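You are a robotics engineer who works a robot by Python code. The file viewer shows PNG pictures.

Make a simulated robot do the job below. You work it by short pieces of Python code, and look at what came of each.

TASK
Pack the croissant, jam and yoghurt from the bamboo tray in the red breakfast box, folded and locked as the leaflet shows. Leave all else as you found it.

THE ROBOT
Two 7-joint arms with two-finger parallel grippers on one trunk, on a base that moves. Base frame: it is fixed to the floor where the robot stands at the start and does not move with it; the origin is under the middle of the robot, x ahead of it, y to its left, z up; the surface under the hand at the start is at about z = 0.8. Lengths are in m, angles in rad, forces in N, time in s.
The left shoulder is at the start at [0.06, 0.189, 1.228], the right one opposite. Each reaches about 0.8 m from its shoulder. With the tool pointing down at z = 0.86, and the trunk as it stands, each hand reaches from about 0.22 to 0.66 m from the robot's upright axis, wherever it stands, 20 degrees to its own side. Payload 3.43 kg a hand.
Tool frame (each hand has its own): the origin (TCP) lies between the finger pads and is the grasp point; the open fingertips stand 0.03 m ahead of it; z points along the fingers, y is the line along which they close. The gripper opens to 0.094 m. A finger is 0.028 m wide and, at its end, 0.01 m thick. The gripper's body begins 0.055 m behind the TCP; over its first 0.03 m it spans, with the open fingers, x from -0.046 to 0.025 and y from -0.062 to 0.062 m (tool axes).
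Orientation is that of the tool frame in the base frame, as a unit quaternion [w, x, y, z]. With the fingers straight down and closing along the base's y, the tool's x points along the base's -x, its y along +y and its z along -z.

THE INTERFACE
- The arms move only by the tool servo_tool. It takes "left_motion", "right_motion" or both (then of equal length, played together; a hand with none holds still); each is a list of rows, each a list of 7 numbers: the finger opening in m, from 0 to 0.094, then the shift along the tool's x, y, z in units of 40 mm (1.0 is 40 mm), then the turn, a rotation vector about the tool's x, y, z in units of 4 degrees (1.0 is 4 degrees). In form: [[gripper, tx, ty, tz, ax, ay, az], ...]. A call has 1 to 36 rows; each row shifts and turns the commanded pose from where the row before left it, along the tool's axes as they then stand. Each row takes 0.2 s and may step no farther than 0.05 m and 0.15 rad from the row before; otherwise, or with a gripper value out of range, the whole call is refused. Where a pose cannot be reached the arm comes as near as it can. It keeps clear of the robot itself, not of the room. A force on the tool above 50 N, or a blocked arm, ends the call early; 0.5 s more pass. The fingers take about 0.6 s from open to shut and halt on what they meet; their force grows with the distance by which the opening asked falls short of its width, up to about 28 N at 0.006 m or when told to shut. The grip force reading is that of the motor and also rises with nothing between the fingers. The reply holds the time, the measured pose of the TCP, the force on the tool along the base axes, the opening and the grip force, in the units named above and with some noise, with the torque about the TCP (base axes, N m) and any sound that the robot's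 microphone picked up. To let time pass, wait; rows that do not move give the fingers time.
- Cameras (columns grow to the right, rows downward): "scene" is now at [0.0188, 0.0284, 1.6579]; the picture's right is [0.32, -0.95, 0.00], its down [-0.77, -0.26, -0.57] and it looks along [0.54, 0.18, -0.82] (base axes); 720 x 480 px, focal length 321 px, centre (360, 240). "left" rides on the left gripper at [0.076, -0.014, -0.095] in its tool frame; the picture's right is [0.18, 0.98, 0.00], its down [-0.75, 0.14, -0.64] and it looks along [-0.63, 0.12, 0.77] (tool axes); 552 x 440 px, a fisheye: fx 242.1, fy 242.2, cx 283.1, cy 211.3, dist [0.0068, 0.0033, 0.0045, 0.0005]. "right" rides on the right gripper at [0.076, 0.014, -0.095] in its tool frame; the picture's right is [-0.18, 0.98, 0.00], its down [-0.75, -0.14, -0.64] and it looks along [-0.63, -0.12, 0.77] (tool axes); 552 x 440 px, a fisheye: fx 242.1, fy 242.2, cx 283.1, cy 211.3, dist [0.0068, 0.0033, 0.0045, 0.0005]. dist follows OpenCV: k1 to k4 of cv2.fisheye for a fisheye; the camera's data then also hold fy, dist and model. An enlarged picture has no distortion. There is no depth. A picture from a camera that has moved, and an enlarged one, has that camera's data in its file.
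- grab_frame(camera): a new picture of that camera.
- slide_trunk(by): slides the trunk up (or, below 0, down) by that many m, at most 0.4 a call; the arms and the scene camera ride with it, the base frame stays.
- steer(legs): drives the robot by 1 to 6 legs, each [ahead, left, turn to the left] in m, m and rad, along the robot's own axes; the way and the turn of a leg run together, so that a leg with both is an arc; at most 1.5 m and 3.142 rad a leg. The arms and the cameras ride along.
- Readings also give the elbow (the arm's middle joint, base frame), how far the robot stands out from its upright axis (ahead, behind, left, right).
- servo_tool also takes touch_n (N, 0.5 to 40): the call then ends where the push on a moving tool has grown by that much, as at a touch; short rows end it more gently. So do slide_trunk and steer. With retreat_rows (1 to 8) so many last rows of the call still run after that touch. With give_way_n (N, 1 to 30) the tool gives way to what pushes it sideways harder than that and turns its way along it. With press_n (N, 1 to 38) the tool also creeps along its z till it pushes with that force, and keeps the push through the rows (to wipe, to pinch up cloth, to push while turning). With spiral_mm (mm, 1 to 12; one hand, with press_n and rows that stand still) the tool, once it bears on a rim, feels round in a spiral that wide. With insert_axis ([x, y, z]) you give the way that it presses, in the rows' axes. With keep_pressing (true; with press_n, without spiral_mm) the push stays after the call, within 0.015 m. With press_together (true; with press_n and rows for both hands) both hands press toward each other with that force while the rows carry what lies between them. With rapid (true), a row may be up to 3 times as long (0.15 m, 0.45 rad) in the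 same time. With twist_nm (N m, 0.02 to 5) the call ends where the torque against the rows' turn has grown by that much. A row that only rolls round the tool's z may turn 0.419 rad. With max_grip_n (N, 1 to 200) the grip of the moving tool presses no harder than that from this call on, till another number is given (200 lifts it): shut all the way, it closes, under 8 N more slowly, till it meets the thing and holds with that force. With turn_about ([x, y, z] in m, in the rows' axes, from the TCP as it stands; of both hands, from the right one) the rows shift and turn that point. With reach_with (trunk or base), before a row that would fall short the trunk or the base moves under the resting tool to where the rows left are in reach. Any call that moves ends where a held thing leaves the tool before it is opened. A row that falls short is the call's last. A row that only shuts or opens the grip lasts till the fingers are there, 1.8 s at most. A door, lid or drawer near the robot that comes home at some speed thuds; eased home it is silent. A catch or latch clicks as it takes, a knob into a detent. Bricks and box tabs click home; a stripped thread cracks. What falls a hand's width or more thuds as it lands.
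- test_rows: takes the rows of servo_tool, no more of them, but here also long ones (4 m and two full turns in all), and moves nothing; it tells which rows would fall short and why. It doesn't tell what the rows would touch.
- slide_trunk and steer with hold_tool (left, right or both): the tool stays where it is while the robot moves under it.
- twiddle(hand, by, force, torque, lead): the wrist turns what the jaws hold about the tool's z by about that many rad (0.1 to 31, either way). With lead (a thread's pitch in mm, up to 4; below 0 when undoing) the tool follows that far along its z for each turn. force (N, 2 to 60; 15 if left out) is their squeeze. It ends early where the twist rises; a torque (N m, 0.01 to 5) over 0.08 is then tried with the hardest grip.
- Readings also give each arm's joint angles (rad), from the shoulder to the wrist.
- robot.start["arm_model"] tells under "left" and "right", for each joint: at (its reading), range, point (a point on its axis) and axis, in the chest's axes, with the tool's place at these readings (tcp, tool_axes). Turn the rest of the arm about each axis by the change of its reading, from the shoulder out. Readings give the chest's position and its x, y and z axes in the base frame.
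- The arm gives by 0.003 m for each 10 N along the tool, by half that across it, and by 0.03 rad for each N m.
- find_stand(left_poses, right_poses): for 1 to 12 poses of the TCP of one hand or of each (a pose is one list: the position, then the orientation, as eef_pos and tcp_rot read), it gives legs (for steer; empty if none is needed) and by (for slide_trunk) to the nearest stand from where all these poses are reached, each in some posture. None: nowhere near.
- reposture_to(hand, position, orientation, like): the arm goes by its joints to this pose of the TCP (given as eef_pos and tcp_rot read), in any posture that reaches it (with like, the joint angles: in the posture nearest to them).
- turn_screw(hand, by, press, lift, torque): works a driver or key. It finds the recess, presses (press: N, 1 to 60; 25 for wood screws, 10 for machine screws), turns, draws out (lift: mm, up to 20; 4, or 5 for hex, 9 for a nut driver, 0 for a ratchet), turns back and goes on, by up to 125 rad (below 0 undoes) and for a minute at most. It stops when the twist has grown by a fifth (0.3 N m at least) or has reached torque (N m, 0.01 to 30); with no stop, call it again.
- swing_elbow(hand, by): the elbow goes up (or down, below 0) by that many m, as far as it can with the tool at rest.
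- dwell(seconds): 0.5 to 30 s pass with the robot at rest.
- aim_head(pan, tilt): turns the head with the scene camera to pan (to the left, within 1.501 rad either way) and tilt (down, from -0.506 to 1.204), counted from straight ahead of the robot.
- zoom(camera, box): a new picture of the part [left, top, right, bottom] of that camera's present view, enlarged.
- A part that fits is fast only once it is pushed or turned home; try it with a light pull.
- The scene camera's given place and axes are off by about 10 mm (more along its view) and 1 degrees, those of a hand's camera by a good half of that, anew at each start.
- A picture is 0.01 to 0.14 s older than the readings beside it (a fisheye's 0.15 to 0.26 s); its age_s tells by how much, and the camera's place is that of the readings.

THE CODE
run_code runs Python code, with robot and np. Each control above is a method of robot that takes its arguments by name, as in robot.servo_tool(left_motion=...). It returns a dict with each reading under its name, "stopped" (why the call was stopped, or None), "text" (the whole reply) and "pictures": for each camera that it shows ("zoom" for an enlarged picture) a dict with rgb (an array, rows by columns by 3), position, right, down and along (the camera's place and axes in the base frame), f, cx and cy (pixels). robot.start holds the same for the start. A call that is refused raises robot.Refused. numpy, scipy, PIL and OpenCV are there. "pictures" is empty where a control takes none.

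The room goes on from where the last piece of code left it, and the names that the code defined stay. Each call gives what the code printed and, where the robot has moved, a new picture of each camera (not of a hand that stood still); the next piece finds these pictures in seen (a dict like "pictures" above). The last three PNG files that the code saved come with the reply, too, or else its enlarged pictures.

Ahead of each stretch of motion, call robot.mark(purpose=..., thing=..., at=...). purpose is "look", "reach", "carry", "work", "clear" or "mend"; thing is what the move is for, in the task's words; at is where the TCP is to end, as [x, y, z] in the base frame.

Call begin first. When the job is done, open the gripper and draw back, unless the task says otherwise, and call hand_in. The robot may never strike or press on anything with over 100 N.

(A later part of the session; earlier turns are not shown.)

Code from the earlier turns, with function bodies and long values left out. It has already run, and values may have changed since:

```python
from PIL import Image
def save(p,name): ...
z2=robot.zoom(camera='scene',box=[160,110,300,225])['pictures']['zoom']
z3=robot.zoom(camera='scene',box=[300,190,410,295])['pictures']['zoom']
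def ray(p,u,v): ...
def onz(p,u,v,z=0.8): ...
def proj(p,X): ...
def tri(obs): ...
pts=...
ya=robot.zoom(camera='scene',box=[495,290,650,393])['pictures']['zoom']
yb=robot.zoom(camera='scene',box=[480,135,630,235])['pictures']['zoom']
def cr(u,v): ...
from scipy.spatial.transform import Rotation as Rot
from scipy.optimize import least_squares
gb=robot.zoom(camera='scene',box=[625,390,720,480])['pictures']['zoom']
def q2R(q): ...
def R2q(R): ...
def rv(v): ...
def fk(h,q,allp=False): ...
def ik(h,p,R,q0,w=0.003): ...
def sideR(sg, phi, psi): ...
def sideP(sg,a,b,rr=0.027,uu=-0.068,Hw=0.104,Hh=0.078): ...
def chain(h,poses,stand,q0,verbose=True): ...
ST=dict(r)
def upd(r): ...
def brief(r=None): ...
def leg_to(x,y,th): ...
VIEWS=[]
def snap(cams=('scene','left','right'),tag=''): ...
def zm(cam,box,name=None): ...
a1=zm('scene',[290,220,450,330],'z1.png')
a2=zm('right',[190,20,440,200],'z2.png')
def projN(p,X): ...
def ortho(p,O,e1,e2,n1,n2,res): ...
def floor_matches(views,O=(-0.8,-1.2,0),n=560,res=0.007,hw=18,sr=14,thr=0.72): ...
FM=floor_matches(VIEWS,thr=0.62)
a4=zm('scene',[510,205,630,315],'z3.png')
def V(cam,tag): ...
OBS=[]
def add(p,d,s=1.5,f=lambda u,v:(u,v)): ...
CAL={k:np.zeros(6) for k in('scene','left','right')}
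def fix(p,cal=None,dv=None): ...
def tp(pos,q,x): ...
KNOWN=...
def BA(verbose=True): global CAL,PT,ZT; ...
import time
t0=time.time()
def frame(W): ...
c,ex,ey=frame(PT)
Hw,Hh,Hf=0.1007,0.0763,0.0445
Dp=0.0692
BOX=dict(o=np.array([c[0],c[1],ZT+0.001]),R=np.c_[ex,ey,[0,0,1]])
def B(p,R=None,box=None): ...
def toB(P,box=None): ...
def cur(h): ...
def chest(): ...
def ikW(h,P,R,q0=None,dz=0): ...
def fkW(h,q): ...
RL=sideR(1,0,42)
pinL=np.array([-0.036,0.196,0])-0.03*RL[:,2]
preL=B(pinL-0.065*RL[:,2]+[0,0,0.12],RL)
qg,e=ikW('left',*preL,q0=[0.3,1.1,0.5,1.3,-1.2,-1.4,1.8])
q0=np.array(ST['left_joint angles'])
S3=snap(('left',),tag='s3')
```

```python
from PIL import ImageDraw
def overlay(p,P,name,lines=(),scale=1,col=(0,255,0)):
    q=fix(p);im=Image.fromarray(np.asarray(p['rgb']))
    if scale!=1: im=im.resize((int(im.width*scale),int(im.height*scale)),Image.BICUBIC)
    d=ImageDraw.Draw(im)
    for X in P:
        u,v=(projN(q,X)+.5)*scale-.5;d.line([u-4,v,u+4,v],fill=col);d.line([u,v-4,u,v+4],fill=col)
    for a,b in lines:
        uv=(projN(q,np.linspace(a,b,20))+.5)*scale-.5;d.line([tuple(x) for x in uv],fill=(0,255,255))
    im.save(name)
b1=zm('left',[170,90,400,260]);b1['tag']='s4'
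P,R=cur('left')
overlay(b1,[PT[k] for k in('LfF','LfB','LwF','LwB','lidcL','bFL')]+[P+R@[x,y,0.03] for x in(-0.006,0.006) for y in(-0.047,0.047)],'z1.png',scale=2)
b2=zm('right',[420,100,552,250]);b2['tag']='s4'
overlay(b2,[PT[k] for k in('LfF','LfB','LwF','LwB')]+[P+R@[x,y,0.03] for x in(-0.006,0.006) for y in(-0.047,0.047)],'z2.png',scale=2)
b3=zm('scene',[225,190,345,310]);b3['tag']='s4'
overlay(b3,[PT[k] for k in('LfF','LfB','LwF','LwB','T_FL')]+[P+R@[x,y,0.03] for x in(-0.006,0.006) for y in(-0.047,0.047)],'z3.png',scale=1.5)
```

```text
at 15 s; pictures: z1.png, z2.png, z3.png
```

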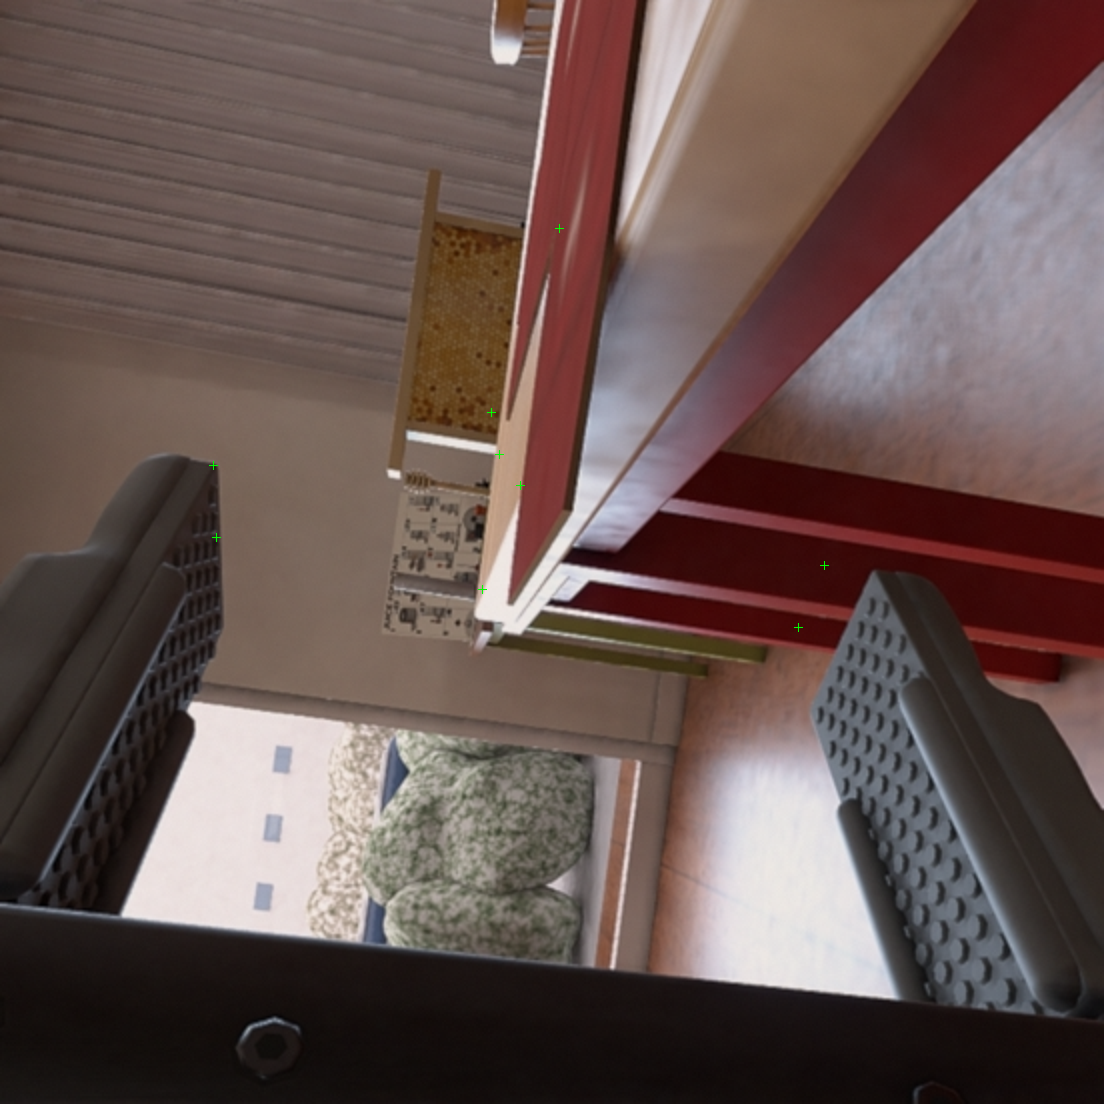

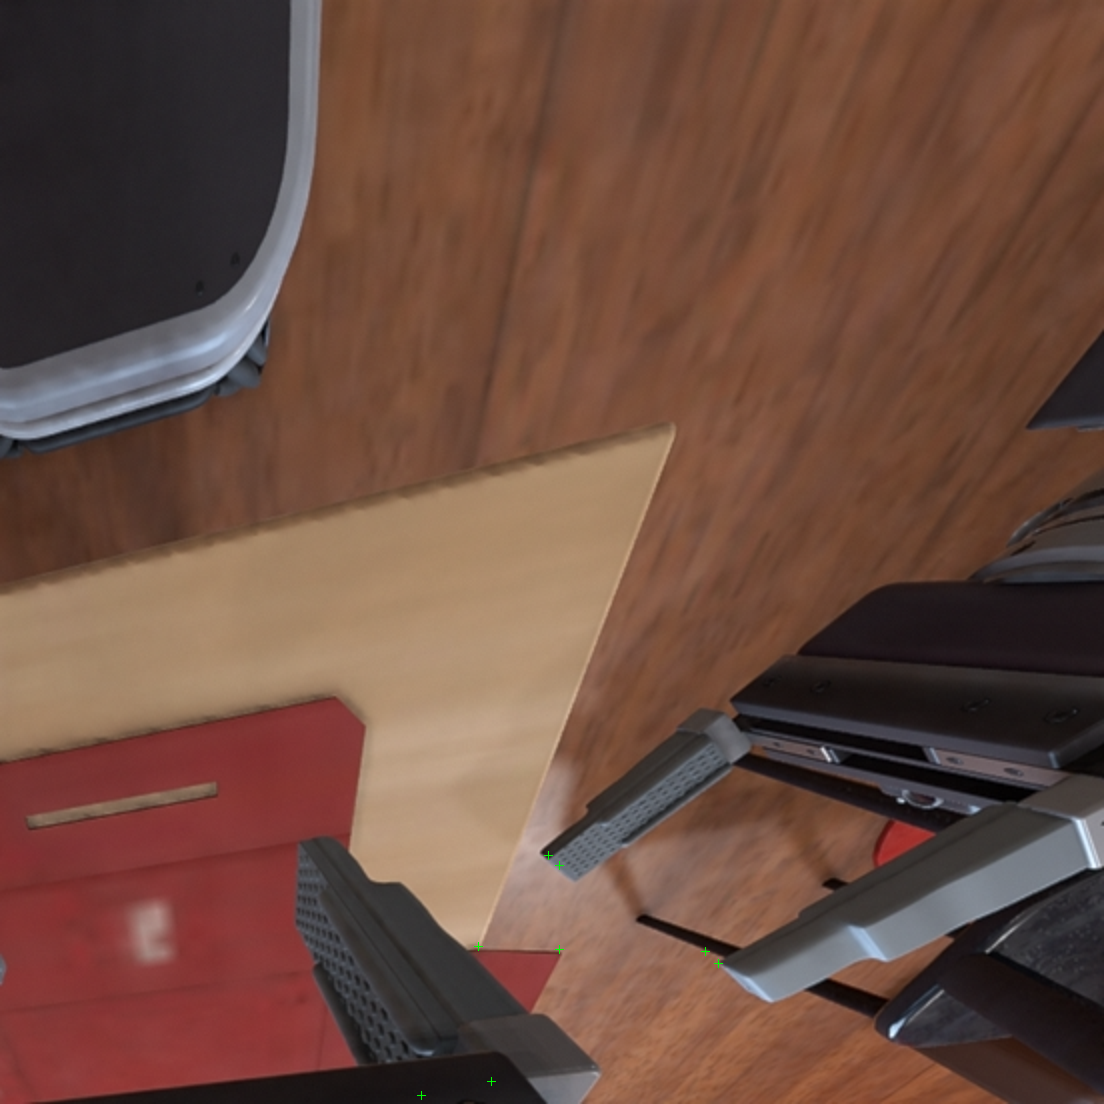

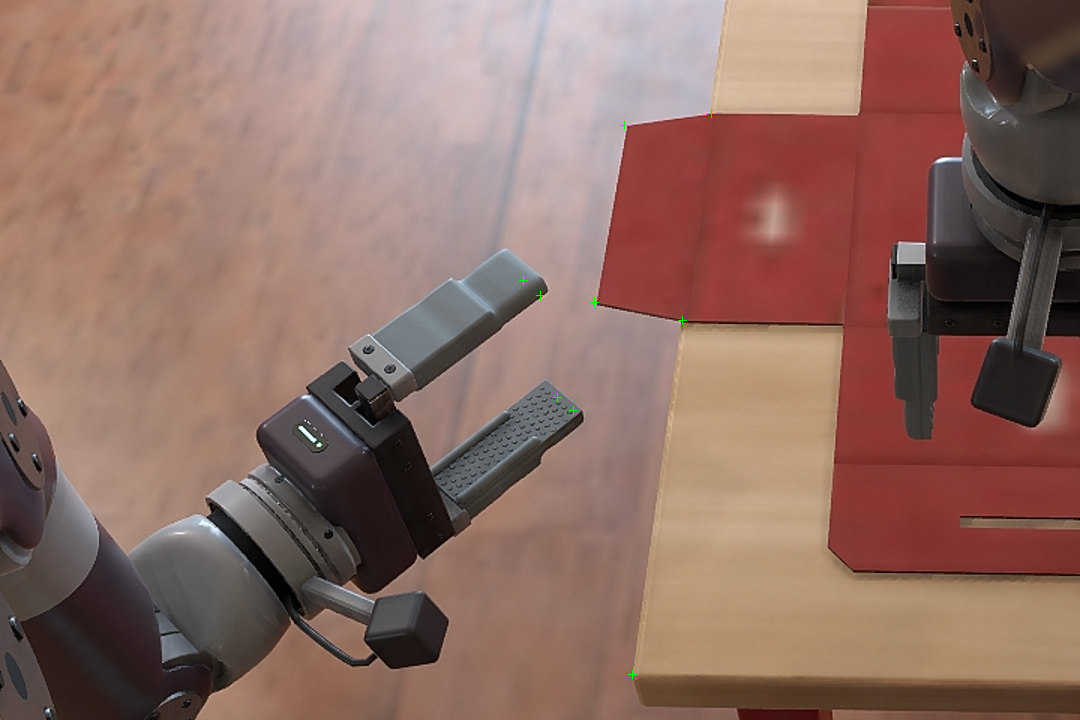

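```python
def sc_(k): return lambda u,v:((u+.5)/k-.5,(v+.5)/k-.5)
TOOL=[] # (view,u,v,P,R,side(+1/-1 x),y,sigma)
def addtool(p,hand_pose,items,s,f):
    for (u,v),sx,y in items: TOOL.append((p,*f(u,v),hand_pose[0],hand_pose[1],sx,y,s))
PL,PR=cur('left'),cur('right')
addtool(b1,PL,[((218,467),1,-.047),((223,630),-1,-.047),((873,572),1,.047),((813,712),-1,.047)],1.5,sc_(2))
addtool(b2,PL,[((541,855),1,.047),((577,881),-1,.047)],1.5,sc_(2))
addtool(b2,PR,[((298,844),1,.047),((297,925),-1,.047)],1.5,sc_(2))
addtool(b3,PL,[((584,415),1,.047),((546,381),-1,.047)],1.5,sc_(1.5))
st0=robot.start
addtool(V('right','s0'),(np.array(st0['right_eef_pos']),q2R(st0['right_tcp_rot'])),[((738,289),1,.047),((737,372),-1,.047),((411,343),1,-.047),((440,412),-1,-.047)],0.8,sc_(2))
addtool(V('left','s0'),(np.array(st0['left_eef_pos']),q2R(st0['left_tcp_rot'])),[((413,296),1,-.047),((414,372),-1,-.047),((724,346),1,.047),((696,408),-1,.047)],0.8,sc_(2))
KNOWN.clear()
add(b1,{'LfF':(568,510),'LfB':(509,600)},1.5,sc_(2))
add(b2,{'LfF':(560,952),'lipendL':(335,697),'lipcL':(365,725),'T_FL':(673,424),'slot4':(217,783),'slot1':(218,795),'slot3':(26,817),'slot2':(28,828)},1.2,sc_(2))
add(b3,{'LfF':(596,304),'LfB':(626,126),'LwF':(684,322),'LwB':(711,114),'bFL':(843,325),'bBL':(860,115),'lipcL':(828,547),'lipendL':(852,571),'T_FL':(636,676)},1.2,sc_(1.5))
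add(V('left','s3'),{'LfF':(424.5,183),'LwF':(429,151),'bFL':(426,66),'lipcL':(481,14)},1.0)
add(V('right','s4'),{'lipcR':(172,135),'lipendR':(176,121.5),'lipendL':(377.5,83.5),'lipcL':(391.5,98)},0.8)
FM+=floor_matches([V('scene','s4'),V('left','s4'),V('left','s3'),V('right','s4'),V('left','s2')],thr=0.62)
FT=np.array([0.013,-0.013,0.031,0.0])
def BA(verbose=True):
    global CAL,PT,ZT,FT,DV
    names=sorted({o[3] for o in OBS});cams=['scene','left','right']
    allv={id(p):p for p in [o[0] for o in OBS]+[m[k] for m in FM for k in(0,2)]+[o[0] for o in TOOL]}
    vk=sorted({(p['cam'],p['tag']) for p in allv.values()})
    rays={}
    def cray(p,u,v):
        k=(id(p),u,v)
        if k not in rays: rays[k]=np.array([p['right'],p['down'],p['along']])@ray(p,u,v)[1]
        return rays[k]
    byn={n:[o for o in OBS if o[3]==n] for n in names}
    def un(x): return {c_:x[6*i:6*i+6] for i,c_ in enumerate(cams)},x[18],x[19:23],{k:x[23+6*i:29+6*i] for i,k in enumerate(vk)}
    def f(x,ret=False):
        cal,zt,ft,dv=un(x);F={i:fix(p,cal,dv[(p['cam'],p['tag'])]) for i,p in allv.items()}
        M={i:np.array([p['right'],p['down'],p['along']]).T for i,p in F.items()}
        res=[];P={};lab=[]
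        for n in names:
            A=np.zeros((3,3));b=np.zeros(3);ls=[]
            for p,u,v,_,s in byn[n]:
                o=F[id(p)]['position'];d=M[id(p)]@cray(p,u,v)
                w=p['f']/s/(np.linalg.norm(PT[n]-p['position']) if n in PT else 0.5)
                Q=(np.eye(3)-np.outer(d,d))*w*w;A+=Q;b+=Q@o;ls.append((o,Q/w,p))
            if n[0] not in '_*':
                z=zt+(0 if n.startswith('T_') else 0.0015);A[2,2]+=1/0.0006**2;b[2]+=z/0.0006**2
            X=np.linalg.solve(A,b);P[n]=X
            for o,Q,p in ls: res+=list(Q@(X-o));lab+=[(n,p['cam'],p['tag'])]*3
            if n[0] not in '_*': res.append((X[2]-z)/0.0006);lab.append((n,'z'))
        for p,u,v,Pp,Rr,sx,y,s in TOOL:
            q=F[id(p)]
            own=np.linalg.norm(np.array(p['position'])-Pp)<0.13
            if own: q=fix(p,cal)
            X=Pp+Rr@[ft[0] if sx>0 else ft[1],y+np.sign(y)*ft[3],ft[2]]
            res+=list((projN(q,X)-[u,v])/(s if own else 2*s));lab+=[('tool',p['cam'],p['tag'],sx,y)]*2
        if ret: return P,np.array(res),lab
        for p,uv,q,uw in FM:
            a=[]
            for pp,w in((p,uv),(q,uw)):
                o=F[id(pp)]['position'];d=M[id(pp)]@cray(pp,w[0],w[1]);a.append(o-d*o[2]/d[2])
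            res+=list((a[0]-a[1])[:2]/0.008)
        for c_ in cams:
            k=1 if c_=='scene' else 0.55
            res+=list(cal[c_]/(k*np.array([.015,.015,.015,.008,.008,.012])))
        for k in vk: res+=list(dv[k]/np.array([.001,.001,.001,.0007,.0007,.0007]))
        res.append((zt-0.8)/0.02);res+=list((ft-[0.013,-0.013,0.03,0])/[.002,.002,.002,.001])
        return np.array(res)
    x0=np.r_[CAL['scene'],CAL['left'],CAL['right'],ZT,FT,np.zeros(6*len(vk))]
    s=least_squares(f,x0,loss='soft_l1',f_scale=1.5,x_scale=0.003,max_nfev=15)
    CAL,ZT,FT,DV=un(s.x);PT,res,lab=f(s.x,True)
    sd=np.sqrt(np.diag(np.linalg.inv(s.jac.T@s.jac)))
    if verbose:
        for i,c_ in enumerate(cams): print(c_,CAL[c_],'sd',sd[6*i:6*i+6])
        print('ZT',ZT,sd[18],'FT',FT,'rms',np.sqrt(np.mean(res**2)))
        for i in np.argsort(-abs(res))[:8]: print(lab[i],round(res[i],1))
BA()
c,ex,ey=frame(PT);print(c,np.degrees(np.arctan2(ex[1],ex[0])))
for k in ('LfF','LfB','LwF','bFL','bFR','RwF','RfF','T_FL','lipcL'): print(k,PT[k],np.array([(PT[k]-c)@ex,(PT[k]-c)@ey]))
```

```text
scene s4 right s4 5
scene s4 left s2 4
scene [-0.0164  0.0057 -0.0108 -0.0013  0.0012 -0.0001] sd [0.0011 0.001  0.0011 0.001  0.0012 0.0016]
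left [-0.0072  0.0011  0.007  -0.0005 -0.0011 -0.0056] sd [0.0019 0.0013 0.0014 0.0004 0.0008 0.0012]
right [ 0.0069 -0.0042 -0.0022 -0.0027  0.0017  0.0025] sd [0.0022 0.0013 0.0015 0.0004 0.0008 0.0011]
ZT 0.7996016690730314 0.0007331091041393495 FT [ 0.0131 -0.0144  0.0297  0.0014] rms 2.7243245754383305
('RfF', 'right', 's0') -39.1
('lipcL', 'left', 's3') -29.9
('RfF', 'right', 's0') 17.7
('lipcL', 'left', 's3') -11.6
('RfF', 'right', 's0') -8.0
('LwF', 'left', 's3') -7.9
('lipcL', 'right', 's4') 6.2
('lipcL', 'scene', 's4') 5.9
[0.7047 0.7796 0.8012] -8.724736292028902
LfF [0.6803 1.0065 0.8011] [-0.0586  0.2206]
LfB [0.7955 0.9885 0.8013] [0.058  0.2203]
LwF [0.6679 0.9684 0.7989] [-0.065   0.1811]
bFL [0.6516 0.8897 0.8013] [-0.0692  0.1008]
bFR [0.6209 0.6905 0.8013] [-0.0694 -0.1007]
RwF [0.6102 0.6166 0.8013] [-0.0687 -0.1754]
RfF [0.6211 0.5681 0.7998] [-0.0506 -0.2217]
T_FL [0.4811 0.9949 0.7995] [-0.2537  0.179 ]
lipcL [0.5379 0.9092 0.8011] [-0.1846  0.1028]
at 15 s; pictures: none, as the robot has not moved
```

```python
OBS[:]=[o for o in OBS if (o[3],o[0]['cam'],o[0]['tag']) not in [('RfF','right','s0'),('lipcL','left','s3'),('LwF','left','s3')]]
BA()
c,ex,ey=frame(PT);print(c,np.degrees(np.arctan2(ex[1],ex[0])))
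BOX=dict(o=np.array([c[0],c[1],ZT+0.001]),R=np.c_[ex,ey,[0,0,1]])
LOC={k:toB(PT[k]) for k in PT}
for k in ('LfF','LfB','LwF','LwB','bFL','bFR','RwF','RfF','RfB','T_FL','T_FR','lipcL'): print(k,LOC[k])
def rows_from(P0,R0,path):
    # path: list of (P,R,grip)
    rows=[];P,R=np.array(P0),np.array(R0)
    for Pn,Rn,g in path:
        t=R.T@(np.array(Pn)-P)/0.04;a=np.degrees(Rot.from_matrix(R.T@Rn).as_rotvec())/4
        rows.append([float(g)]+[float(x) for x in t]+[float(x) for x in a]);P,R=np.array(Pn),Rn
    return rows
def lin(A,Bp,n,g0,g1=None,ease=True):
    g1=g0 if g1 is None else g1
    w=Rot.from_matrix(A[1].T@Bp[1]).as_rotvec();out=[]
    for i in range(1,n+1):
        s=i/n
        if ease: s=0.5*s+0.5*(s*s*(3-2*s))
        out.append((A[0]+(Bp[0]-A[0])*s,A[1]@rv(w*s),g0+(g1-g0)*i/n))
    return out
def go(left=None,right=None,test=False,quiet=False,**kw):
    a={}
    n=max(len(left or []),len(right or []))
    for h,p in(('left',left),('right',right)):
        if p:
            p=list(p)+[p[-1]]*(n-len(p));a[h+'_motion']=rows_from(*cur(h),p)
    if test:
        t=robot.test_rows(**a);print(t['text']);return t
    r=upd(robot.servo_tool(**a,**kw))
    if not quiet: brief()
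    for h,p in(('left',left),('right',right)):
        if p:
            P,R=cur(h);print(h,'err mm',np.round((P-p[-1][0])*1e3,1),'deg',np.round(np.degrees(Rot.from_matrix(R@p[-1][1].T).as_rotvec()),2))
    return r
pinL=np.array([-0.036,0.1965,0.0007])-0.03*RL[:,2]
tgt=B(pinL,RL)
path=lin(cur('left'),tgt,5,0.094,0.024)
_=go(left=path,test=True)
```

```text
scene [-0.0164  0.0059 -0.0106 -0.0014  0.0016  0.0012] sd [0.0011 0.001  0.0011 0.001  0.0012 0.0015]
left [-0.0072  0.0005  0.0076 -0.0004 -0.0012 -0.0036] sd [0.0019 0.0013 0.0014 0.0004 0.0008 0.0011]
right [ 0.0075 -0.0043 -0.0009 -0.0028  0.0017  0.0036] sd [0.0021 0.0013 0.0015 0.0004 0.0008 0.0011]
ZT 0.7992537232923386 0.0007275837298925164 FT [ 0.0128 -0.0144  0.0296  0.0009] rms 0.4806761098758342
('lidcR', 'scene', 's0') 3.1
('lidcR', 'scene', 's1') -2.9
('lidcR', 'scene', 's0') 2.0
('tool', 'left', 's0', -1, 0.047) 1.9
('tool', 'right', 's4', 1, 0.047) 1.7
('lidcR', 'scene', 's1') -1.7
('_t4', 'right', 's2') 1.6
('bBR', 'left', 's2') 1.6
[0.7049 0.7794 0.8007] -8.912641593386942
LfF [-0.0587  0.2206  0.0005]
LfB [0.0572 0.2203 0.0007]
LwF [-0.0682  0.1771  0.0003]
LwB [0.0671 0.177  0.0005]
bFL [-0.0688  0.1008  0.0005]
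bFR [-0.0692 -0.1009  0.0006]
RwF [-0.0683 -0.1755  0.0007]
RfF [-0.0582 -0.2198  0.0005]
RfB [ 0.0571 -0.2202  0.0005]
T_FL [-0.2541  0.178  -0.0012]
T_FR [-0.2521 -1.0175 -0.001 ]
lipcL [-0.1906  0.1008  0.0005]
every row is in reach
at 15 s; pictures: scene
```

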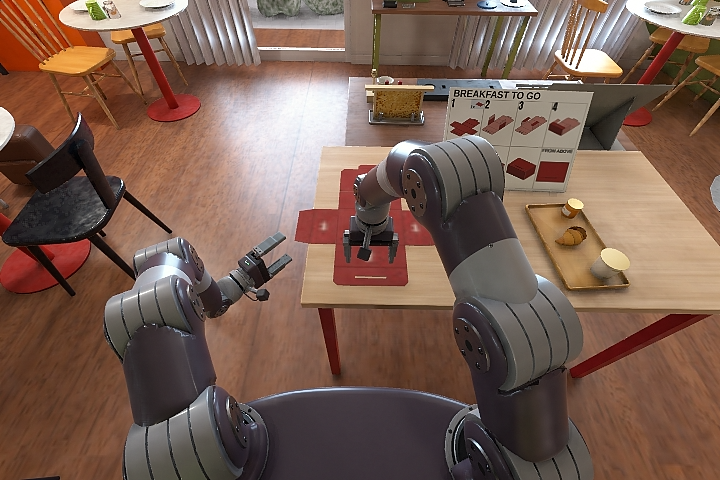

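```python
robot.mark(purpose="reach",thing="left side flap of the box",at=[float(x) for x in tgt[0]])
r=go(left=path+[(tgt[0],tgt[1],0.0)],max_grip_n=15)
S5=snap(tag='s5')
b3=zm('scene',[225,190,345,310],'z3.png');b1=zm('left',[200,60,380,260],'z1.png')
```

```text
t 19.1 stopped None base [0.0679, 0.9092, -0.15] chest [0.071, 0.9106, 1.1104]
left [0.6831 1.0014 0.8001] [-0.234  0.236 -0.665  0.669] F [0.3, 0.2, 0.6] M [-0.04, -0.14, 0.03] w 0.0013 g 18.4 q [0.332, 1.426, 0.429, 1.031, -1.089, -1.456, 1.798]
right [0.5361 0.8131 0.9089] [-0.001  0.073  0.997 -0.001] F [0.0, -1.1, 0.0] M [-0.03, 0.01, 0.01] w 0.094 g 0.1 q [-0.372, 0.66, 0.278, 1.513, -0.002, 0.691, 0.372]
left err mm [ 2.3 -1.  -0.9] deg [-0.36  0.04 -0.27]
at 19 s; pictures: scene, left, z3.png, z1.png
```

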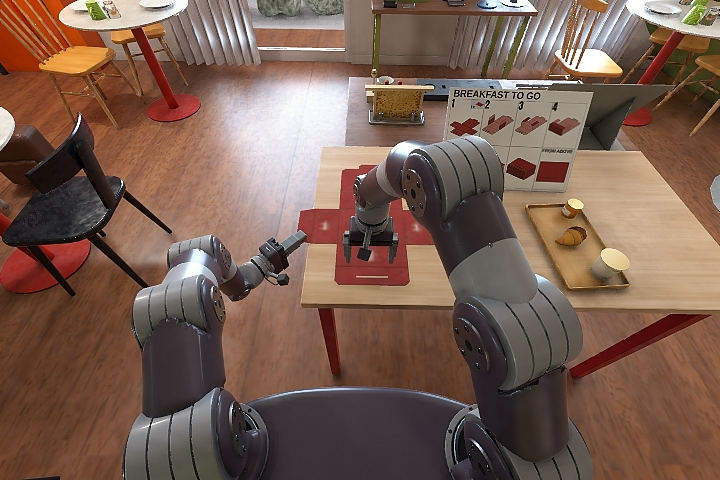

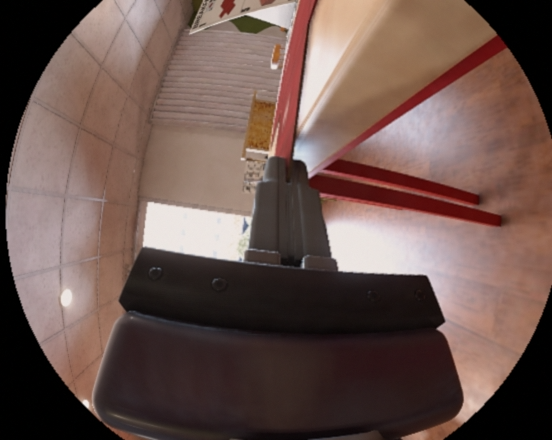

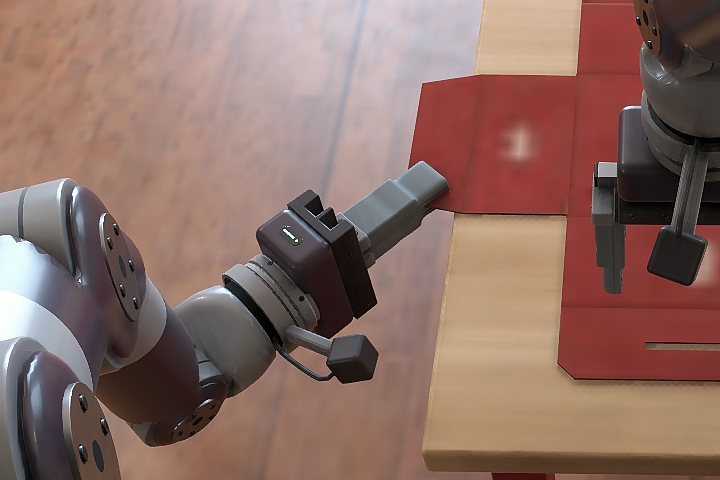

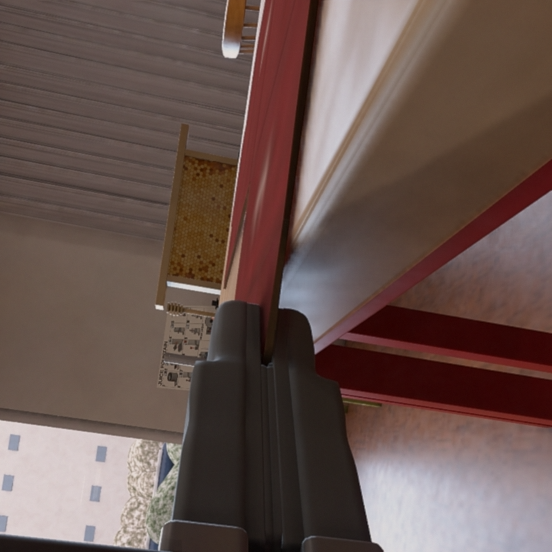

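```python
GRIP0=(cur('left'),dict(BOX))
t2=B(pinL+[0,0.001,0.0025],RL)
robot.mark(purpose="carry",thing="red breakfast box (flat blank)",at=[float(x) for x in t2[0]-0.222*BOX['R'][:,0]])
r=go(left=[(t2[0],t2[1],0.0)])
r=upd(robot.steer(legs=[[-0.225,0.003,0.0]]));brief()
S6=snap(tag='s6')
c1=zm('scene',[290,150,450,290],'z1.png');c1['tag']='s6'
print(toB(cur('left')[0]))
```

```text
t 19.8 stopped None base [0.0679, 0.9092, -0.15] chest [0.0712, 0.9106, 1.1103]
left [0.6792 1.0049 0.8039] [ 0.235 -0.234  0.669 -0.665] F [-0.3, 0.0, 0.8] M [0.01, 0.0, 0.02] w 0.0014 g 14.6 q [0.337, 1.405, 0.438, 1.051, -1.096, -1.454, 1.785]
right [0.5361 0.8131 0.9089] [-0.001  0.073  0.997 -0.001] F [0.3, -0.8, -0.2] M [0.04, -0.01, 0.01] w 0.094 g 0.1 q [-0.372, 0.66, 0.278, 1.515, -0.002, 0.691, 0.372]
left err mm [-1.8  1.5  0.4] deg [ 0.33  0.03 -0.35]
t 21.9 stopped None base [-0.1516, 0.9488, -0.147] chest [-0.1513, 0.9476, 1.1098]
left [0.4569 1.0419 0.8044] [ 0.236 -0.236  0.668 -0.665] F [0.4, -0.5, -0.2] M [0.03, -0.01, -0.02] w 0.0014 g 14.0 q [0.337, 1.405, 0.44, 1.052, -1.096, -1.454, 1.785]
right [0.3128 0.8501 0.909 ] [-0.001  0.073  0.997 -0.001] F [-0.1, -0.5, 0.1] M [0.02, -0.01, -0.05] w 0.094 g 0.1 q [-0.372, 0.658, 0.278, 1.515, -0.002, 0.689, 0.374]
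[-0.2856  0.2209  0.0041]
at 22 s; pictures: scene, right, left, z1.png
```

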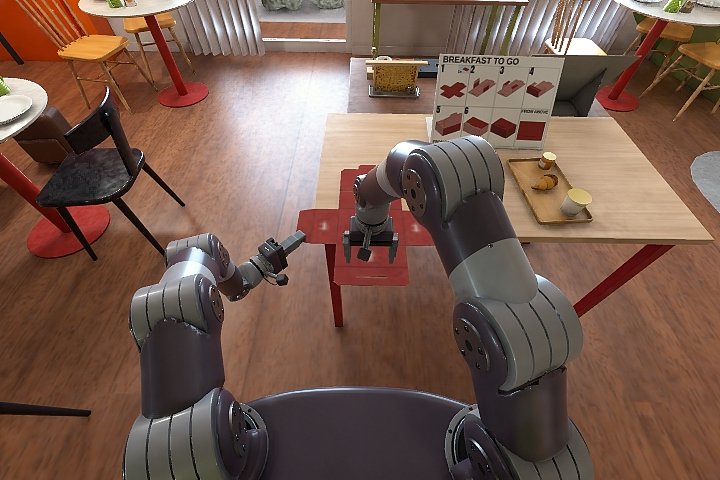

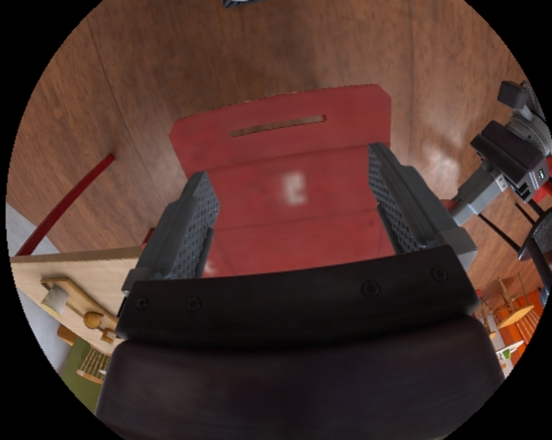

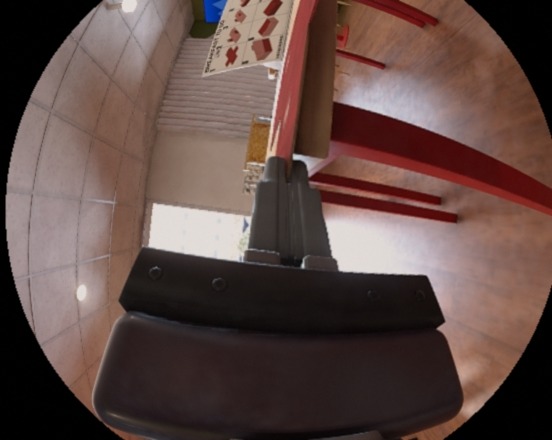

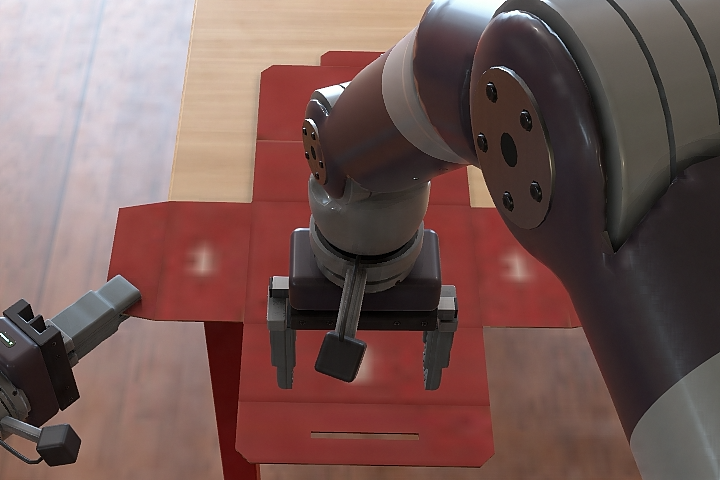

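```python
TAB=dict(BOX)   # table frame = blank's first place
def fitbox(obs,z0=0,box=None):
    box=box or BOX
    def f(x):
        b=dict(o=box['o']+[x[0],x[1],0],R=rv([0,0,x[2]])@box['R'])
        return np.concatenate([(projN(fix(p),B(np.array(X)+[0,0,z0],box=b))-[u,v])/p['f']*np.linalg.norm(B(X,box=b)-p['position'])*1000 for p,u,v,X in obs])
    s=least_squares(f,[0,0,0],loss='soft_l1',x_scale=0.01);x=s.x
    print('fit',x[:2],np.degrees(x[2]),'res mm',np.round(s.fun,1))
    return dict(o=box['o']+[x[0],x[1],0],R=rv([0,0,x[2]])@box['R'])
BOX=fitbox([(c1,243,322,LOC['bFL']),(c1,484,326,LOC['bFR']),(c1,252,202,LOC['bBL']),(c1,471,207,LOC['bBR']),(c1,119,208,LOC['LfB']+[0,0,.003]),(c1,261,72,LOC['lidcL'])])
print(toB(BOX['o'],TAB),np.degrees(Rot.from_matrix(TAB['R'].T@BOX['R']).as_rotvec()),'left tcp',toB(cur('left')[0]))
# simple hand model (tool frame points)
def handpts(h,g):
    P=[]
    def box(x0,x1,y0,y1,z0,z1,n=4):
        for x in np.linspace(x0,x1,n):
            for y in np.linspace(y0,y1,n):
                for z in np.linspace(z0,z1,n): P.append((x,y,z))
    for s in(-1,1):
        box(-.014,.014,s*g/2,s*(g/2+.010),.006,.03,3);box(-.014,.014,s*g/2,s*(g/2+.015),-.055,.006,4)
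    nf=len(P)
    box(-.025,.025,-max(.05,g/2+.015),max(.05,g/2+.015),-.07,-.055);box(-.046,.027,-.05,.05,-.11,-.07,5)
    cy=-.014 if h=='left' else .014
    box(.066,.104,cy-.018,cy+.018,-.125,-.087,3);box(.04,.075,cy-.008,cy+.008,-.17,-.115,3)
    for z in np.linspace(-.11,-.24,7):
        for a in np.linspace(0,6.28,12): P.append((.045*np.cos(a),.045*np.sin(a),z))
    return np.array(P),nf
Lw,Ll,Ls,Lb,Ld,Lt=0.0785,0.0555,0.030,0.0787,0.1125,0.024
def panels(aL=0,bL=0,aR=0,bR=0,aF=0,bF=0,aB=0,bB=0,cB=0):
    out={'base':(np.array([-Dp,0,0]),np.array([1.,0,0]),2*Dp,np.array([0,1.,0]),Hw)}
    def ch(nm,o,e,w,angs,lens,hws):
        t=0
        for i,(a,L,hw) in enumerate(zip(angs,lens,hws)):
            t+=np.radians(a);d=e*np.cos(t)+np.array([0,0,np.sin(t)]);out[nm+str(i)]=(o,d,L,w,hw);o=o+d*L
    U,Vv=np.array([1.,0,0]),np.array([0,1.,0])
    ch('L',Vv*Hw,Vv,U,(aL,bL),(Hh,.0435),(.068,.064));ch('R',-Vv*Hw,-Vv,U,(aR,bR),(Hh,.0435),(.068,.064))
    ch('F',-U*Dp,-U,Vv,(aF,bF),(Lw,Ll),(Hw,Hw));ch('B',U*Dp,U,Vv,(aB,bB,cB),(Lb,Ld,Lt),(Hw,Hw,.04))
    return out
def clear(h,P,R,g,pan,skip=(),box=None):
    H,nf=handpts(h,g);Wp=P+H@R.T;b=box or BOX
    X=(Wp-b['o'])@b['R'];best={}
    for k,(o,d,L,w,hw) in pan.items():
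        Y=X[nf:] if k in skip else X
        Y=Y-o;a=Y@d;c_=Y@w;n=Y@np.cross(d,w)
        best[k]=np.sqrt((a-np.clip(a,0,L))**2+(c_-np.clip(c_,-hw,hw))**2+n**2).min()
    T=(Wp-TAB['o'])@TAB['R'];lo=np.array([-.2535,-1.02,-.12]);hi=np.array([.35,.179,-.001])
    dd=np.maximum(lo-T,T-hi);best['table']=np.where(dd.max(1)<0,dd.max(1),np.linalg.norm(np.maximum(dd,0),axis=1)).min()
    k=sorted(best,key=best.get)[:3]
    return ' '.join('%s:%.0f'%(i,best[i]*1e3) for i in k)
def flapP(sg,a,b,psi,rr=0.026,ut=-0.042):
    # TCP and axes in the box frame for a pinch whose tip centre is rr out from the flap's crease and at u=ut
    R=sideR(sg,a+b,psi);return sideP(sg,a,b,rr,ut,Hw,Hh)-0.03*R[:,2],R
pr,RR=flapP(-1,0,0,12)
preR=B(pr-0.055*RR[:,2]+[0,0,0.0],RR)
qg,e=ikW('right',*preR,q0=[0.3,1.1,0.65,1.3,-0.5,-1.5,1.6]);print(qg,e)
q0=np.array(ST['right_joint angles'])
for s in np.linspace(0,1,11):
    p,R,P=fkW('right',q0+(qg-q0)*s);print(round(s,2),toB(p),clear('right',p,R,0.094,panels()))
```

```text
fit [-0.2231  0.036 ] 0.22239220926733563 res mm [ 0.4  0.6 -0.5  0.1 -0.   0.4 -0.3 -2.  -0.1 -0.5  0.5  0.6]
[-0.226  0.001  0.   ] [0.     0.     0.2224] left tcp [-0.0588  0.2201  0.0041]
[ 0.3968  1.1794  0.8206  1.2479 -0.6049 -1.6583  1.5098] 3.836136569725513e-05
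0.0 [-0.1727  0.0079  0.1102] F1:80 F0:81 base:120
0.1 [-0.1322 -0.0209  0.0762] F1:42 F0:42 base:63
0.2 [-0.0989 -0.0506  0.0474] F0:8 base:26 R0:27
0.3 [-0.0736 -0.0795  0.0237] base:2 R0:2 F0:13
0.4 [-0.0566 -0.1066  0.005 ] table:-1 base:1 R0:7
0.5 [-0.0481 -0.1311 -0.0086] table:-9 base:0 R0:1
0.6 [-0.0479 -0.153  -0.0171] table:-10 R0:0 F1:3
0.7 [-0.0559 -0.1722 -0.0203] table:-2 F1:0 R0:1
0.8 [-0.0717 -0.1895 -0.0184] F1:9 R0:10 table:15
0.9 [-0.0949 -0.2054 -0.0114] F1:22 R0:27 R1:27
1.0 [-0.1251 -0.2207 -0.    ] F1:46 R1:56 R0:61
at 22 s; pictures: none, as the robot has not moved
```

```python
pr,RR=flapP(-1,0,0,12,ut=-0.039)
for off in ([-0.075,-0.025,0.10],[-0.09,-0.04,0.09]):
    preR=B(pr+off,RR)
    qg,e=ikW('right',*preR,q0=[0.3,1.1,0.65,1.3,-0.5,-1.5,1.6]);print(qg,e)
    for s in np.linspace(0,1,11):
        p,R,P=fkW('right',q0+(qg-q0)*s);print(round(s,2),toB(p),clear('right',p,R,0.094,panels()))
```

```text
[ 0.4685  0.7899  0.8708  1.5948 -0.6772 -1.6597  1.4989] 3.8827495834050216e-05
0.0 [-0.1727  0.0079  0.1102] F1:80 F0:81 base:120
0.1 [-0.1376 -0.0268  0.0852] F1:51 F0:52 base:73
0.2 [-0.1094 -0.0607  0.066 ] F0:28 F1:36 base:47
0.3 [-0.0888 -0.0925  0.0522] R0:23 F0:30 base:30
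0.4 [-0.0757 -0.1212  0.0437] R0:6 R1:8 base:29
0.5 [-0.0701 -0.1462  0.0404] R1:0 R0:5 table:31
0.6 [-0.0717 -0.1676  0.0422] R1:0 R0:16 table:30
0.7 [-0.0801 -0.1862  0.0493] R1:1 R0:20 table:35
0.8 [-0.095  -0.2027  0.0615] R1:16 R0:29 table:48
0.9 [-0.1161 -0.2183  0.0786] R1:36 R0:47 table:66
1.0 [-0.1433 -0.2342  0.1   ] R1:66 R0:75 table:94
[ 0.5444  0.8187  0.8853  1.5765 -0.7547 -1.6723  1.4751] 4.137552500432978e-05
0.0 [-0.1727  0.0079  0.1102] F1:80 F0:81 base:120
0.1 [-0.1365 -0.0309  0.0838] F1:50 F0:50 base:71
0.2 [-0.1083 -0.0687  0.0631] F0:27 F1:37 base:44
0.3 [-0.0885 -0.1037  0.0478] R0:20 F0:25 base:25
0.4 [-0.0769 -0.1349  0.0377] R1:5 R0:5 base:22
0.5 [-0.0733 -0.1616  0.0327] R1:5 R0:22 base:29
0.6 [-0.0773 -0.1839  0.0332] R1:8 R0:34 table:35
0.7 [-0.0881 -0.2026  0.0392] R1:17 R0:42 table:43
0.8 [-0.1055 -0.2188  0.0509] R1:27 R0:49 table:56
0.9 [-0.1289 -0.2339  0.0681] R1:48 R0:64 table:76
1.0 [-0.1583 -0.2492  0.09  ] R1:76 R0:89 table:103
at 22 s; pictures: none, as the robot has not moved
```

```python
from scipy.interpolate import CubicSpline
def jpath(h,qs,ts,n,gs):
    cs=CubicSpline(ts,np.array(qs),bc_type='natural');out=[]
    for i in range(1,n+1):
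        s=i/n;s=0.7*s+0.3*s*s*(3-2*s)
        p,R,_=fkW(h,cs(s));out.append([p,R,float(np.interp(s,np.linspace(0,1,len(gs)),gs))])
    return out
def anchor(path,A0,A1,h,q0):
    # remove the model's small error at both ends
    p0,R0,_=fkW(h,q0);e0=A0[0]-p0;w0=Rot.from_matrix(A0[1]@R0.T).as_rotvec()
    e1=A1[0]-path[-1][0];w1=Rot.from_matrix(A1[1]@path[-1][1].T).as_rotvec();n=len(path)
    return [(p+e0+(e1-e0)*(i+1)/n,rv(w0+(w1-w0)*(i+1)/n)@R,g) for i,(p,R,g) in enumerate(path)]
def steps(A,path):
    P,R=A;o=[]
    for p,r_,g in path:
        o.append((np.linalg.norm(p-P),np.linalg.norm(Rot.from_matrix(R.T@r_).as_rotvec())));P,R=p,r_
    return np.array(o).max(0)
preR=B(pr-0.05*RR[:,2],RR)
qg,e=ikW('right',*preR,q0=[0.3,1.1,0.65,1.3,-0.5,-1.5,1.6])
qm1=np.array([0.05,0.42,0.55,1.80,0.0,-0.1,0.75]);qm2=np.array([0.42,0.68,0.80,1.72,-0.40,-1.2,1.3])
pth=jpath('right',[q0,qm1,qm2,qg],[0,0.33,0.72,1],22,[0.094,0.06,0.03])
pth=anchor(pth,cur('right'),preR,'right',q0)
for p,R,g in pth: print(toB(p),round(g,3),clear('right',p,R,g,panels()))
print(steps(cur('right'),pth))
_=go(right=pth,test=True)
```

```text
[-0.1668 -0.0085  0.1073] 0.092 F1:76 F0:77 base:111
[-0.1617 -0.028   0.1059] 0.089 F1:72 F0:75 base:104
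[-0.1571 -0.0498  0.1046] 0.086 F1:69 F0:73 base:99
[-0.1534 -0.0737  0.1031] 0.084 F1:67 F0:71 base:95
[-0.1505 -0.0996  0.1012] 0.08 F1:68 F0:73 base:92
[-0.1487 -0.1269  0.0988] 0.077 F0:75 F1:77 base:90
[-0.1478 -0.155   0.0956] 0.074 F0:76 F1:80 R0:90
[-0.1479 -0.1828  0.0915] 0.071 F0:86 R0:87 R1:90
[-0.1487 -0.2087  0.0867] 0.067 R0:85 R1:87 F0:103
[-0.1499 -0.231   0.0816] 0.064 R1:85 R0:86 table:109
[-0.1509 -0.2483  0.0766] 0.06 R1:84 R0:93 table:108
[-0.1512 -0.2604  0.0719] 0.057 R1:84 R0:100 table:108
[-0.1505 -0.2675  0.0674] 0.054 R1:86 R0:105 table:107
[-0.1485 -0.2704  0.0628] 0.051 R1:85 table:106 F1:107
[-0.145  -0.2699  0.0577] 0.048 R1:81 F1:101 table:102
[-0.1398 -0.2668  0.0516] 0.045 R1:70 table:93 F1:94
[-0.1338 -0.2616  0.0442] 0.042 R1:58 table:83 F1:85
[-0.1278 -0.2548  0.0357] 0.039 R1:46 table:74 R0:74
[-0.1228 -0.2466  0.0265] 0.037 R1:36 R0:62 F1:64
[-0.1192 -0.2377  0.0172] 0.034 R1:30 R0:50 F1:54
[-0.1174 -0.2285  0.0083] 0.032 R1:26 R0:41 F1:46
[-0.1173 -0.2196  0.    ] 0.03 R1:27 R0:36 F1:41
[0.0283 0.1318]
every row is in reach
at 22 s; pictures: scene
```

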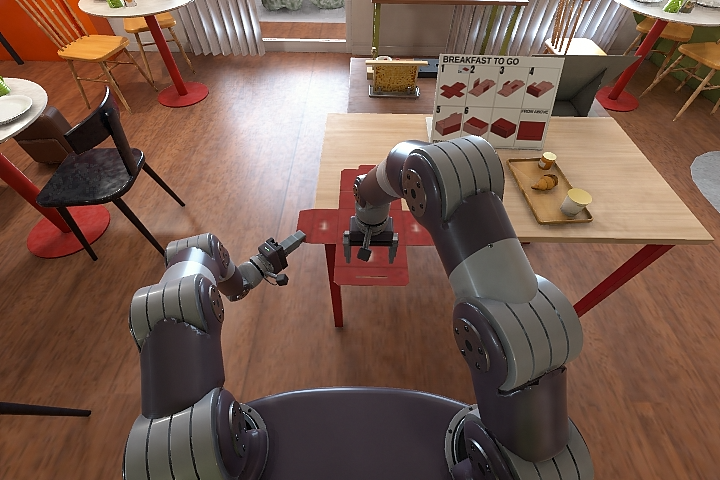

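```python
CMD={'left':cur('left'),'right':cur('right')}
def go(left=None,right=None,test=False,quiet=False,**kw):
    a={}
    n=max(len(left or []),len(right or []))
    for h,p in(('left',left),('right',right)):
        if p:
            p=list(p)+[p[-1]]*(n-len(p));a[h+'_motion']=rows_from(*CMD[h],p)
    if test:
        t=robot.test_rows(**a);print(t['text']);return t
    r=upd(robot.servo_tool(**a,**kw))
    if not quiet: brief()
    for h,p in(('left',left),('right',right)):
        if p:
            P,R=cur(h);e=P-p[-1][0];w=np.degrees(Rot.from_matrix(R@p[-1][1].T).as_rotvec())
            print(h,'err mm',np.round(e*1e3,1),'deg',np.round(w,2))
            CMD[h]=(P,R) if r['stopped'] else (np.array(p[-1][0]),p[-1][1])
    ex_=[l for l in r['text'].split('\n') if not any(l.startswith(k) for k in('t:','left_','right_','trunk travel','robot x','stands out','chest ','head pan'))]
    if ex_: print('MSG',ex_)
    return r
def mark(purpose,thing,P): robot.mark(purpose=purpose,thing=thing,at=[float(x) for x in P])
mark("reach","right side flap of the box",B(pr))
r=go(right=pth)
S7=snap(tag='s7')
c2=zm('scene',[290,150,470,300]);c2['tag']='s7'
overlay(c2,[B(LOC[k]) for k in LOC if k[0] not in '_T*'],'z1.png',scale=1.5)
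c3=zm('right',[170,60,400,260]);c3['tag']='s7'
overlay(c3,[B(LOC[k]) for k in ('RfF','RfB','RwF')],'z2.png',scale=1.5)
```

```text
t 27.6 stopped None base [-0.1516, 0.9488, -0.147] chest [-0.1509, 0.9456, 1.1065]
left [0.457  1.0404 0.8032] [ 0.235 -0.236  0.668 -0.666] F [0.0, 0.4, 0.2] M [0.01, -0.01, -0.01] w 0.0014 g 14.1 q [0.337, 1.386, 0.463, 1.042, -1.096, -1.452, 1.791]
right [0.3322 0.6144 0.7999] [0.486 0.485 0.513 0.516] F [0.3, 0.2, 0.0] M [0.02, 0.02, -0.02] w 0.0304 g 0.0 q [0.391, 1.098, 0.976, 1.103, -0.597, -1.604, 1.553]
right err mm [-0.5 -1.6 -0.4] deg [ 0.12 -0.23  0.01]
MSG ["right joints allow a turn about the tool's z of: [1.396, -4.712]"]
at 28 s; pictures: scene, right, z1.png, z2.png
```

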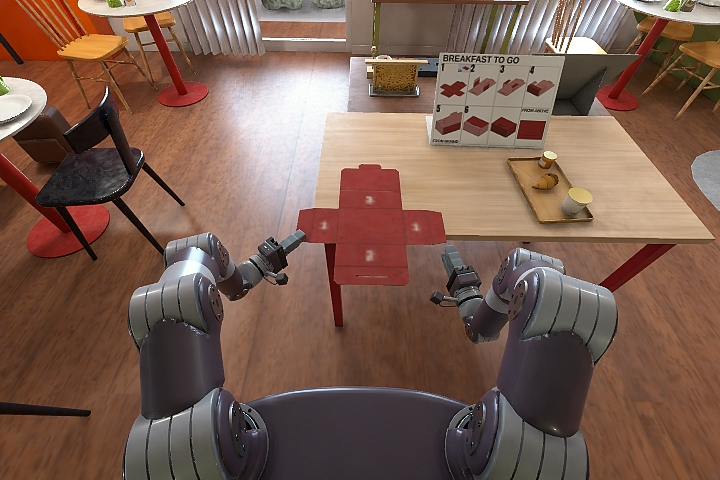

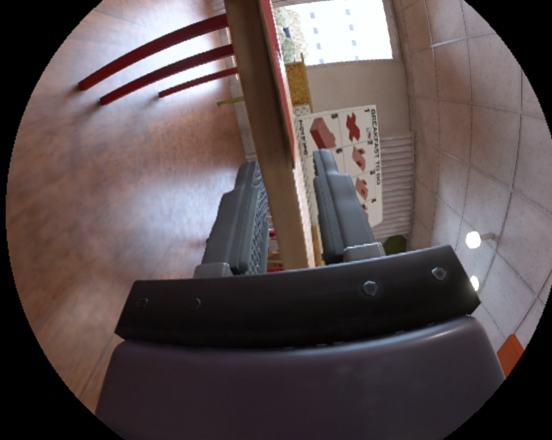

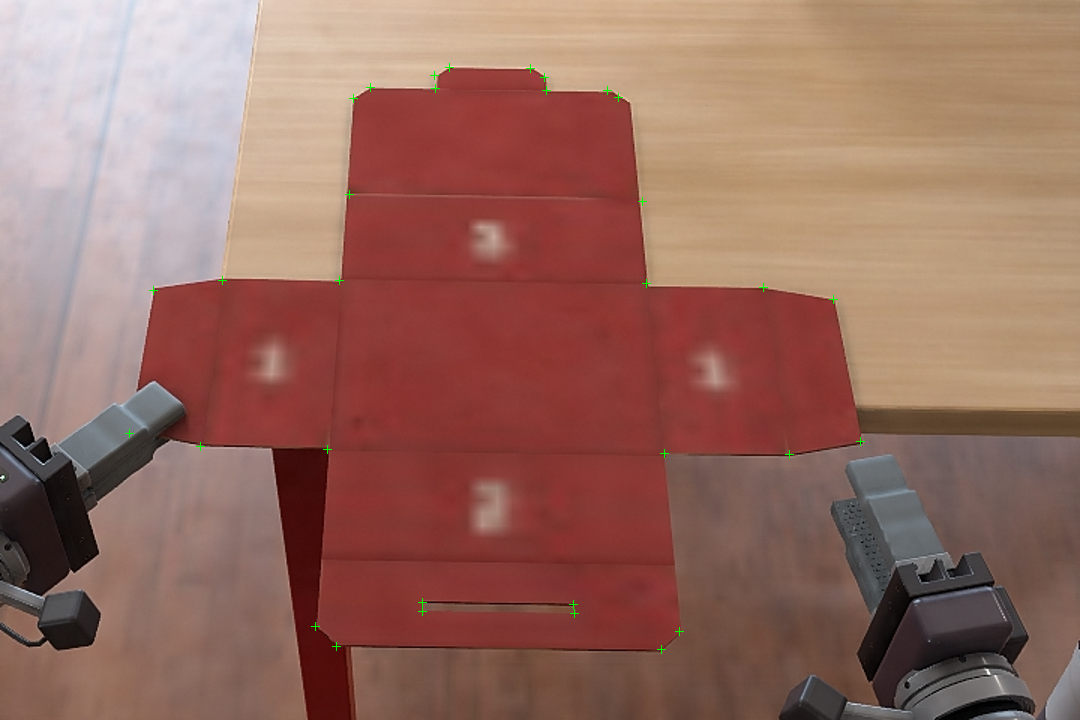

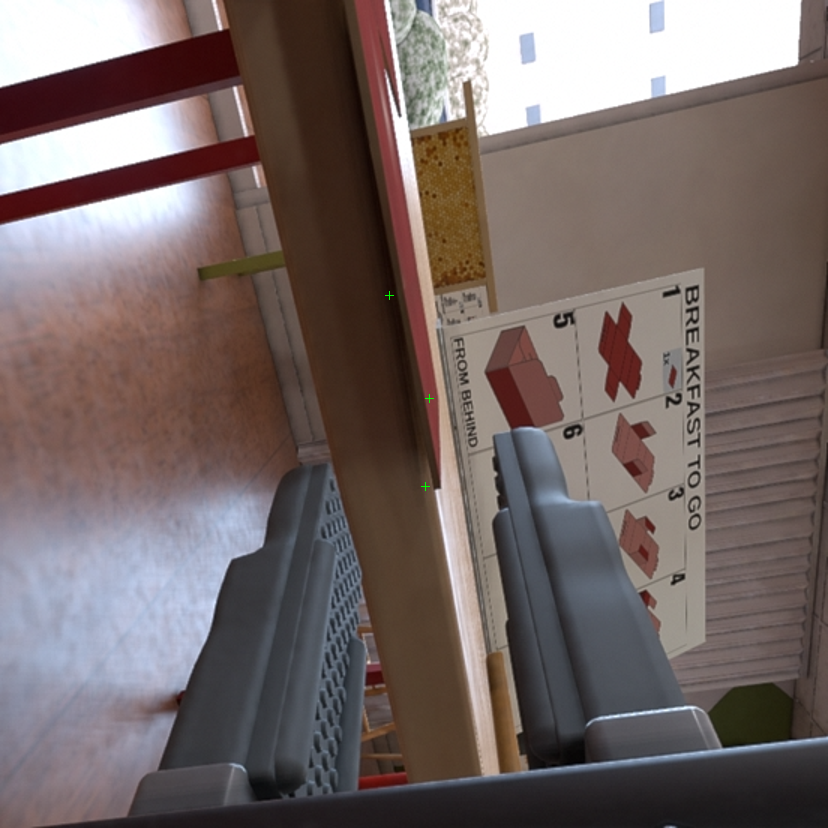

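```python
PSI=12;UT=-0.039;RRr=0.026;ZO=0.002
def fp(sg,a,b,psi=None,zo=None,rr=None,ut=None,box=None):
    p,R=flapP(sg,a,b,PSI if psi is None else psi,RRr if rr is None else rr,UT if ut is None else ut)
    return B(p+[0,0,ZO if zo is None else zo],R,box)
tL=fp(1,0,0);tR=fp(-1,0,0)
pl=[(CMD['left'][0],CMD['left'][1],0.014)]+lin(CMD['left'],tL,6,0.014)+[(tL[0],tL[1],0.0)]
pr_=lin(CMD['right'],tR,7,0.03,0.014)+[(tR[0],tR[1],0.0)]
for h,pp,sk in(('left',pl,('L1',)),('right',pr_,('R1',))):
    for p,R,g in pp: print(h,toB(p),clear(h,p,R,g,panels(),sk))
def side_path(sg,ab,g=0.0,**k): return [(*fp(sg,a,b,**k),g) for a,b in ab]
def ramp(a0,a1,n): 
    s=np.arange(1,n+1)/n;return a0+(a1-a0)*(0.6*s+0.4*s*s*(3-2*s))
ab=[(a,0) for a in ramp(0,90,14)]
_=go(left=pl+side_path(1,ab),right=pr_+side_path(-1,ab),test=True)
```

```text
left [-0.0588  0.2201  0.0041] L0:13 table:22 L1:53
left [-0.0599  0.2188  0.0039] L0:13 table:22 L1:53
left [-0.0616  0.2169  0.0035] L0:12 table:20 L1:53
left [-0.0636  0.2147  0.0031] L0:12 table:19 L1:54
left [-0.0655  0.2125  0.0026] L0:12 table:19 F1:46
left [-0.0672  0.2105  0.0023] L0:13 table:19 F1:33
left [-0.0683  0.2092  0.002 ] L0:13 table:19 F1:25
left [-0.0683  0.2092  0.002 ] L0:12 table:19 F1:25
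right [-0.1124 -0.2186  0.0002] R0:31 F1:38 table:52
right [-0.1054 -0.2171  0.0005] R0:26 F1:34 table:45
right [-0.0971 -0.2154  0.0008] R0:22 F1:31 table:37
right [-0.0884 -0.2135  0.0012] R0:19 table:28 F1:29
right [-0.0802 -0.2118  0.0015] R0:17 table:20 F1:28
right [-0.0732 -0.2103  0.0018] table:13 R0:15 F1:26
right [-0.0683 -0.2092  0.002 ] table:8 R0:13 F1:25
right [-0.0683 -0.2092  0.002 ] table:8 R0:12 F1:25
every row is in reach
at 28 s; pictures: scene
```

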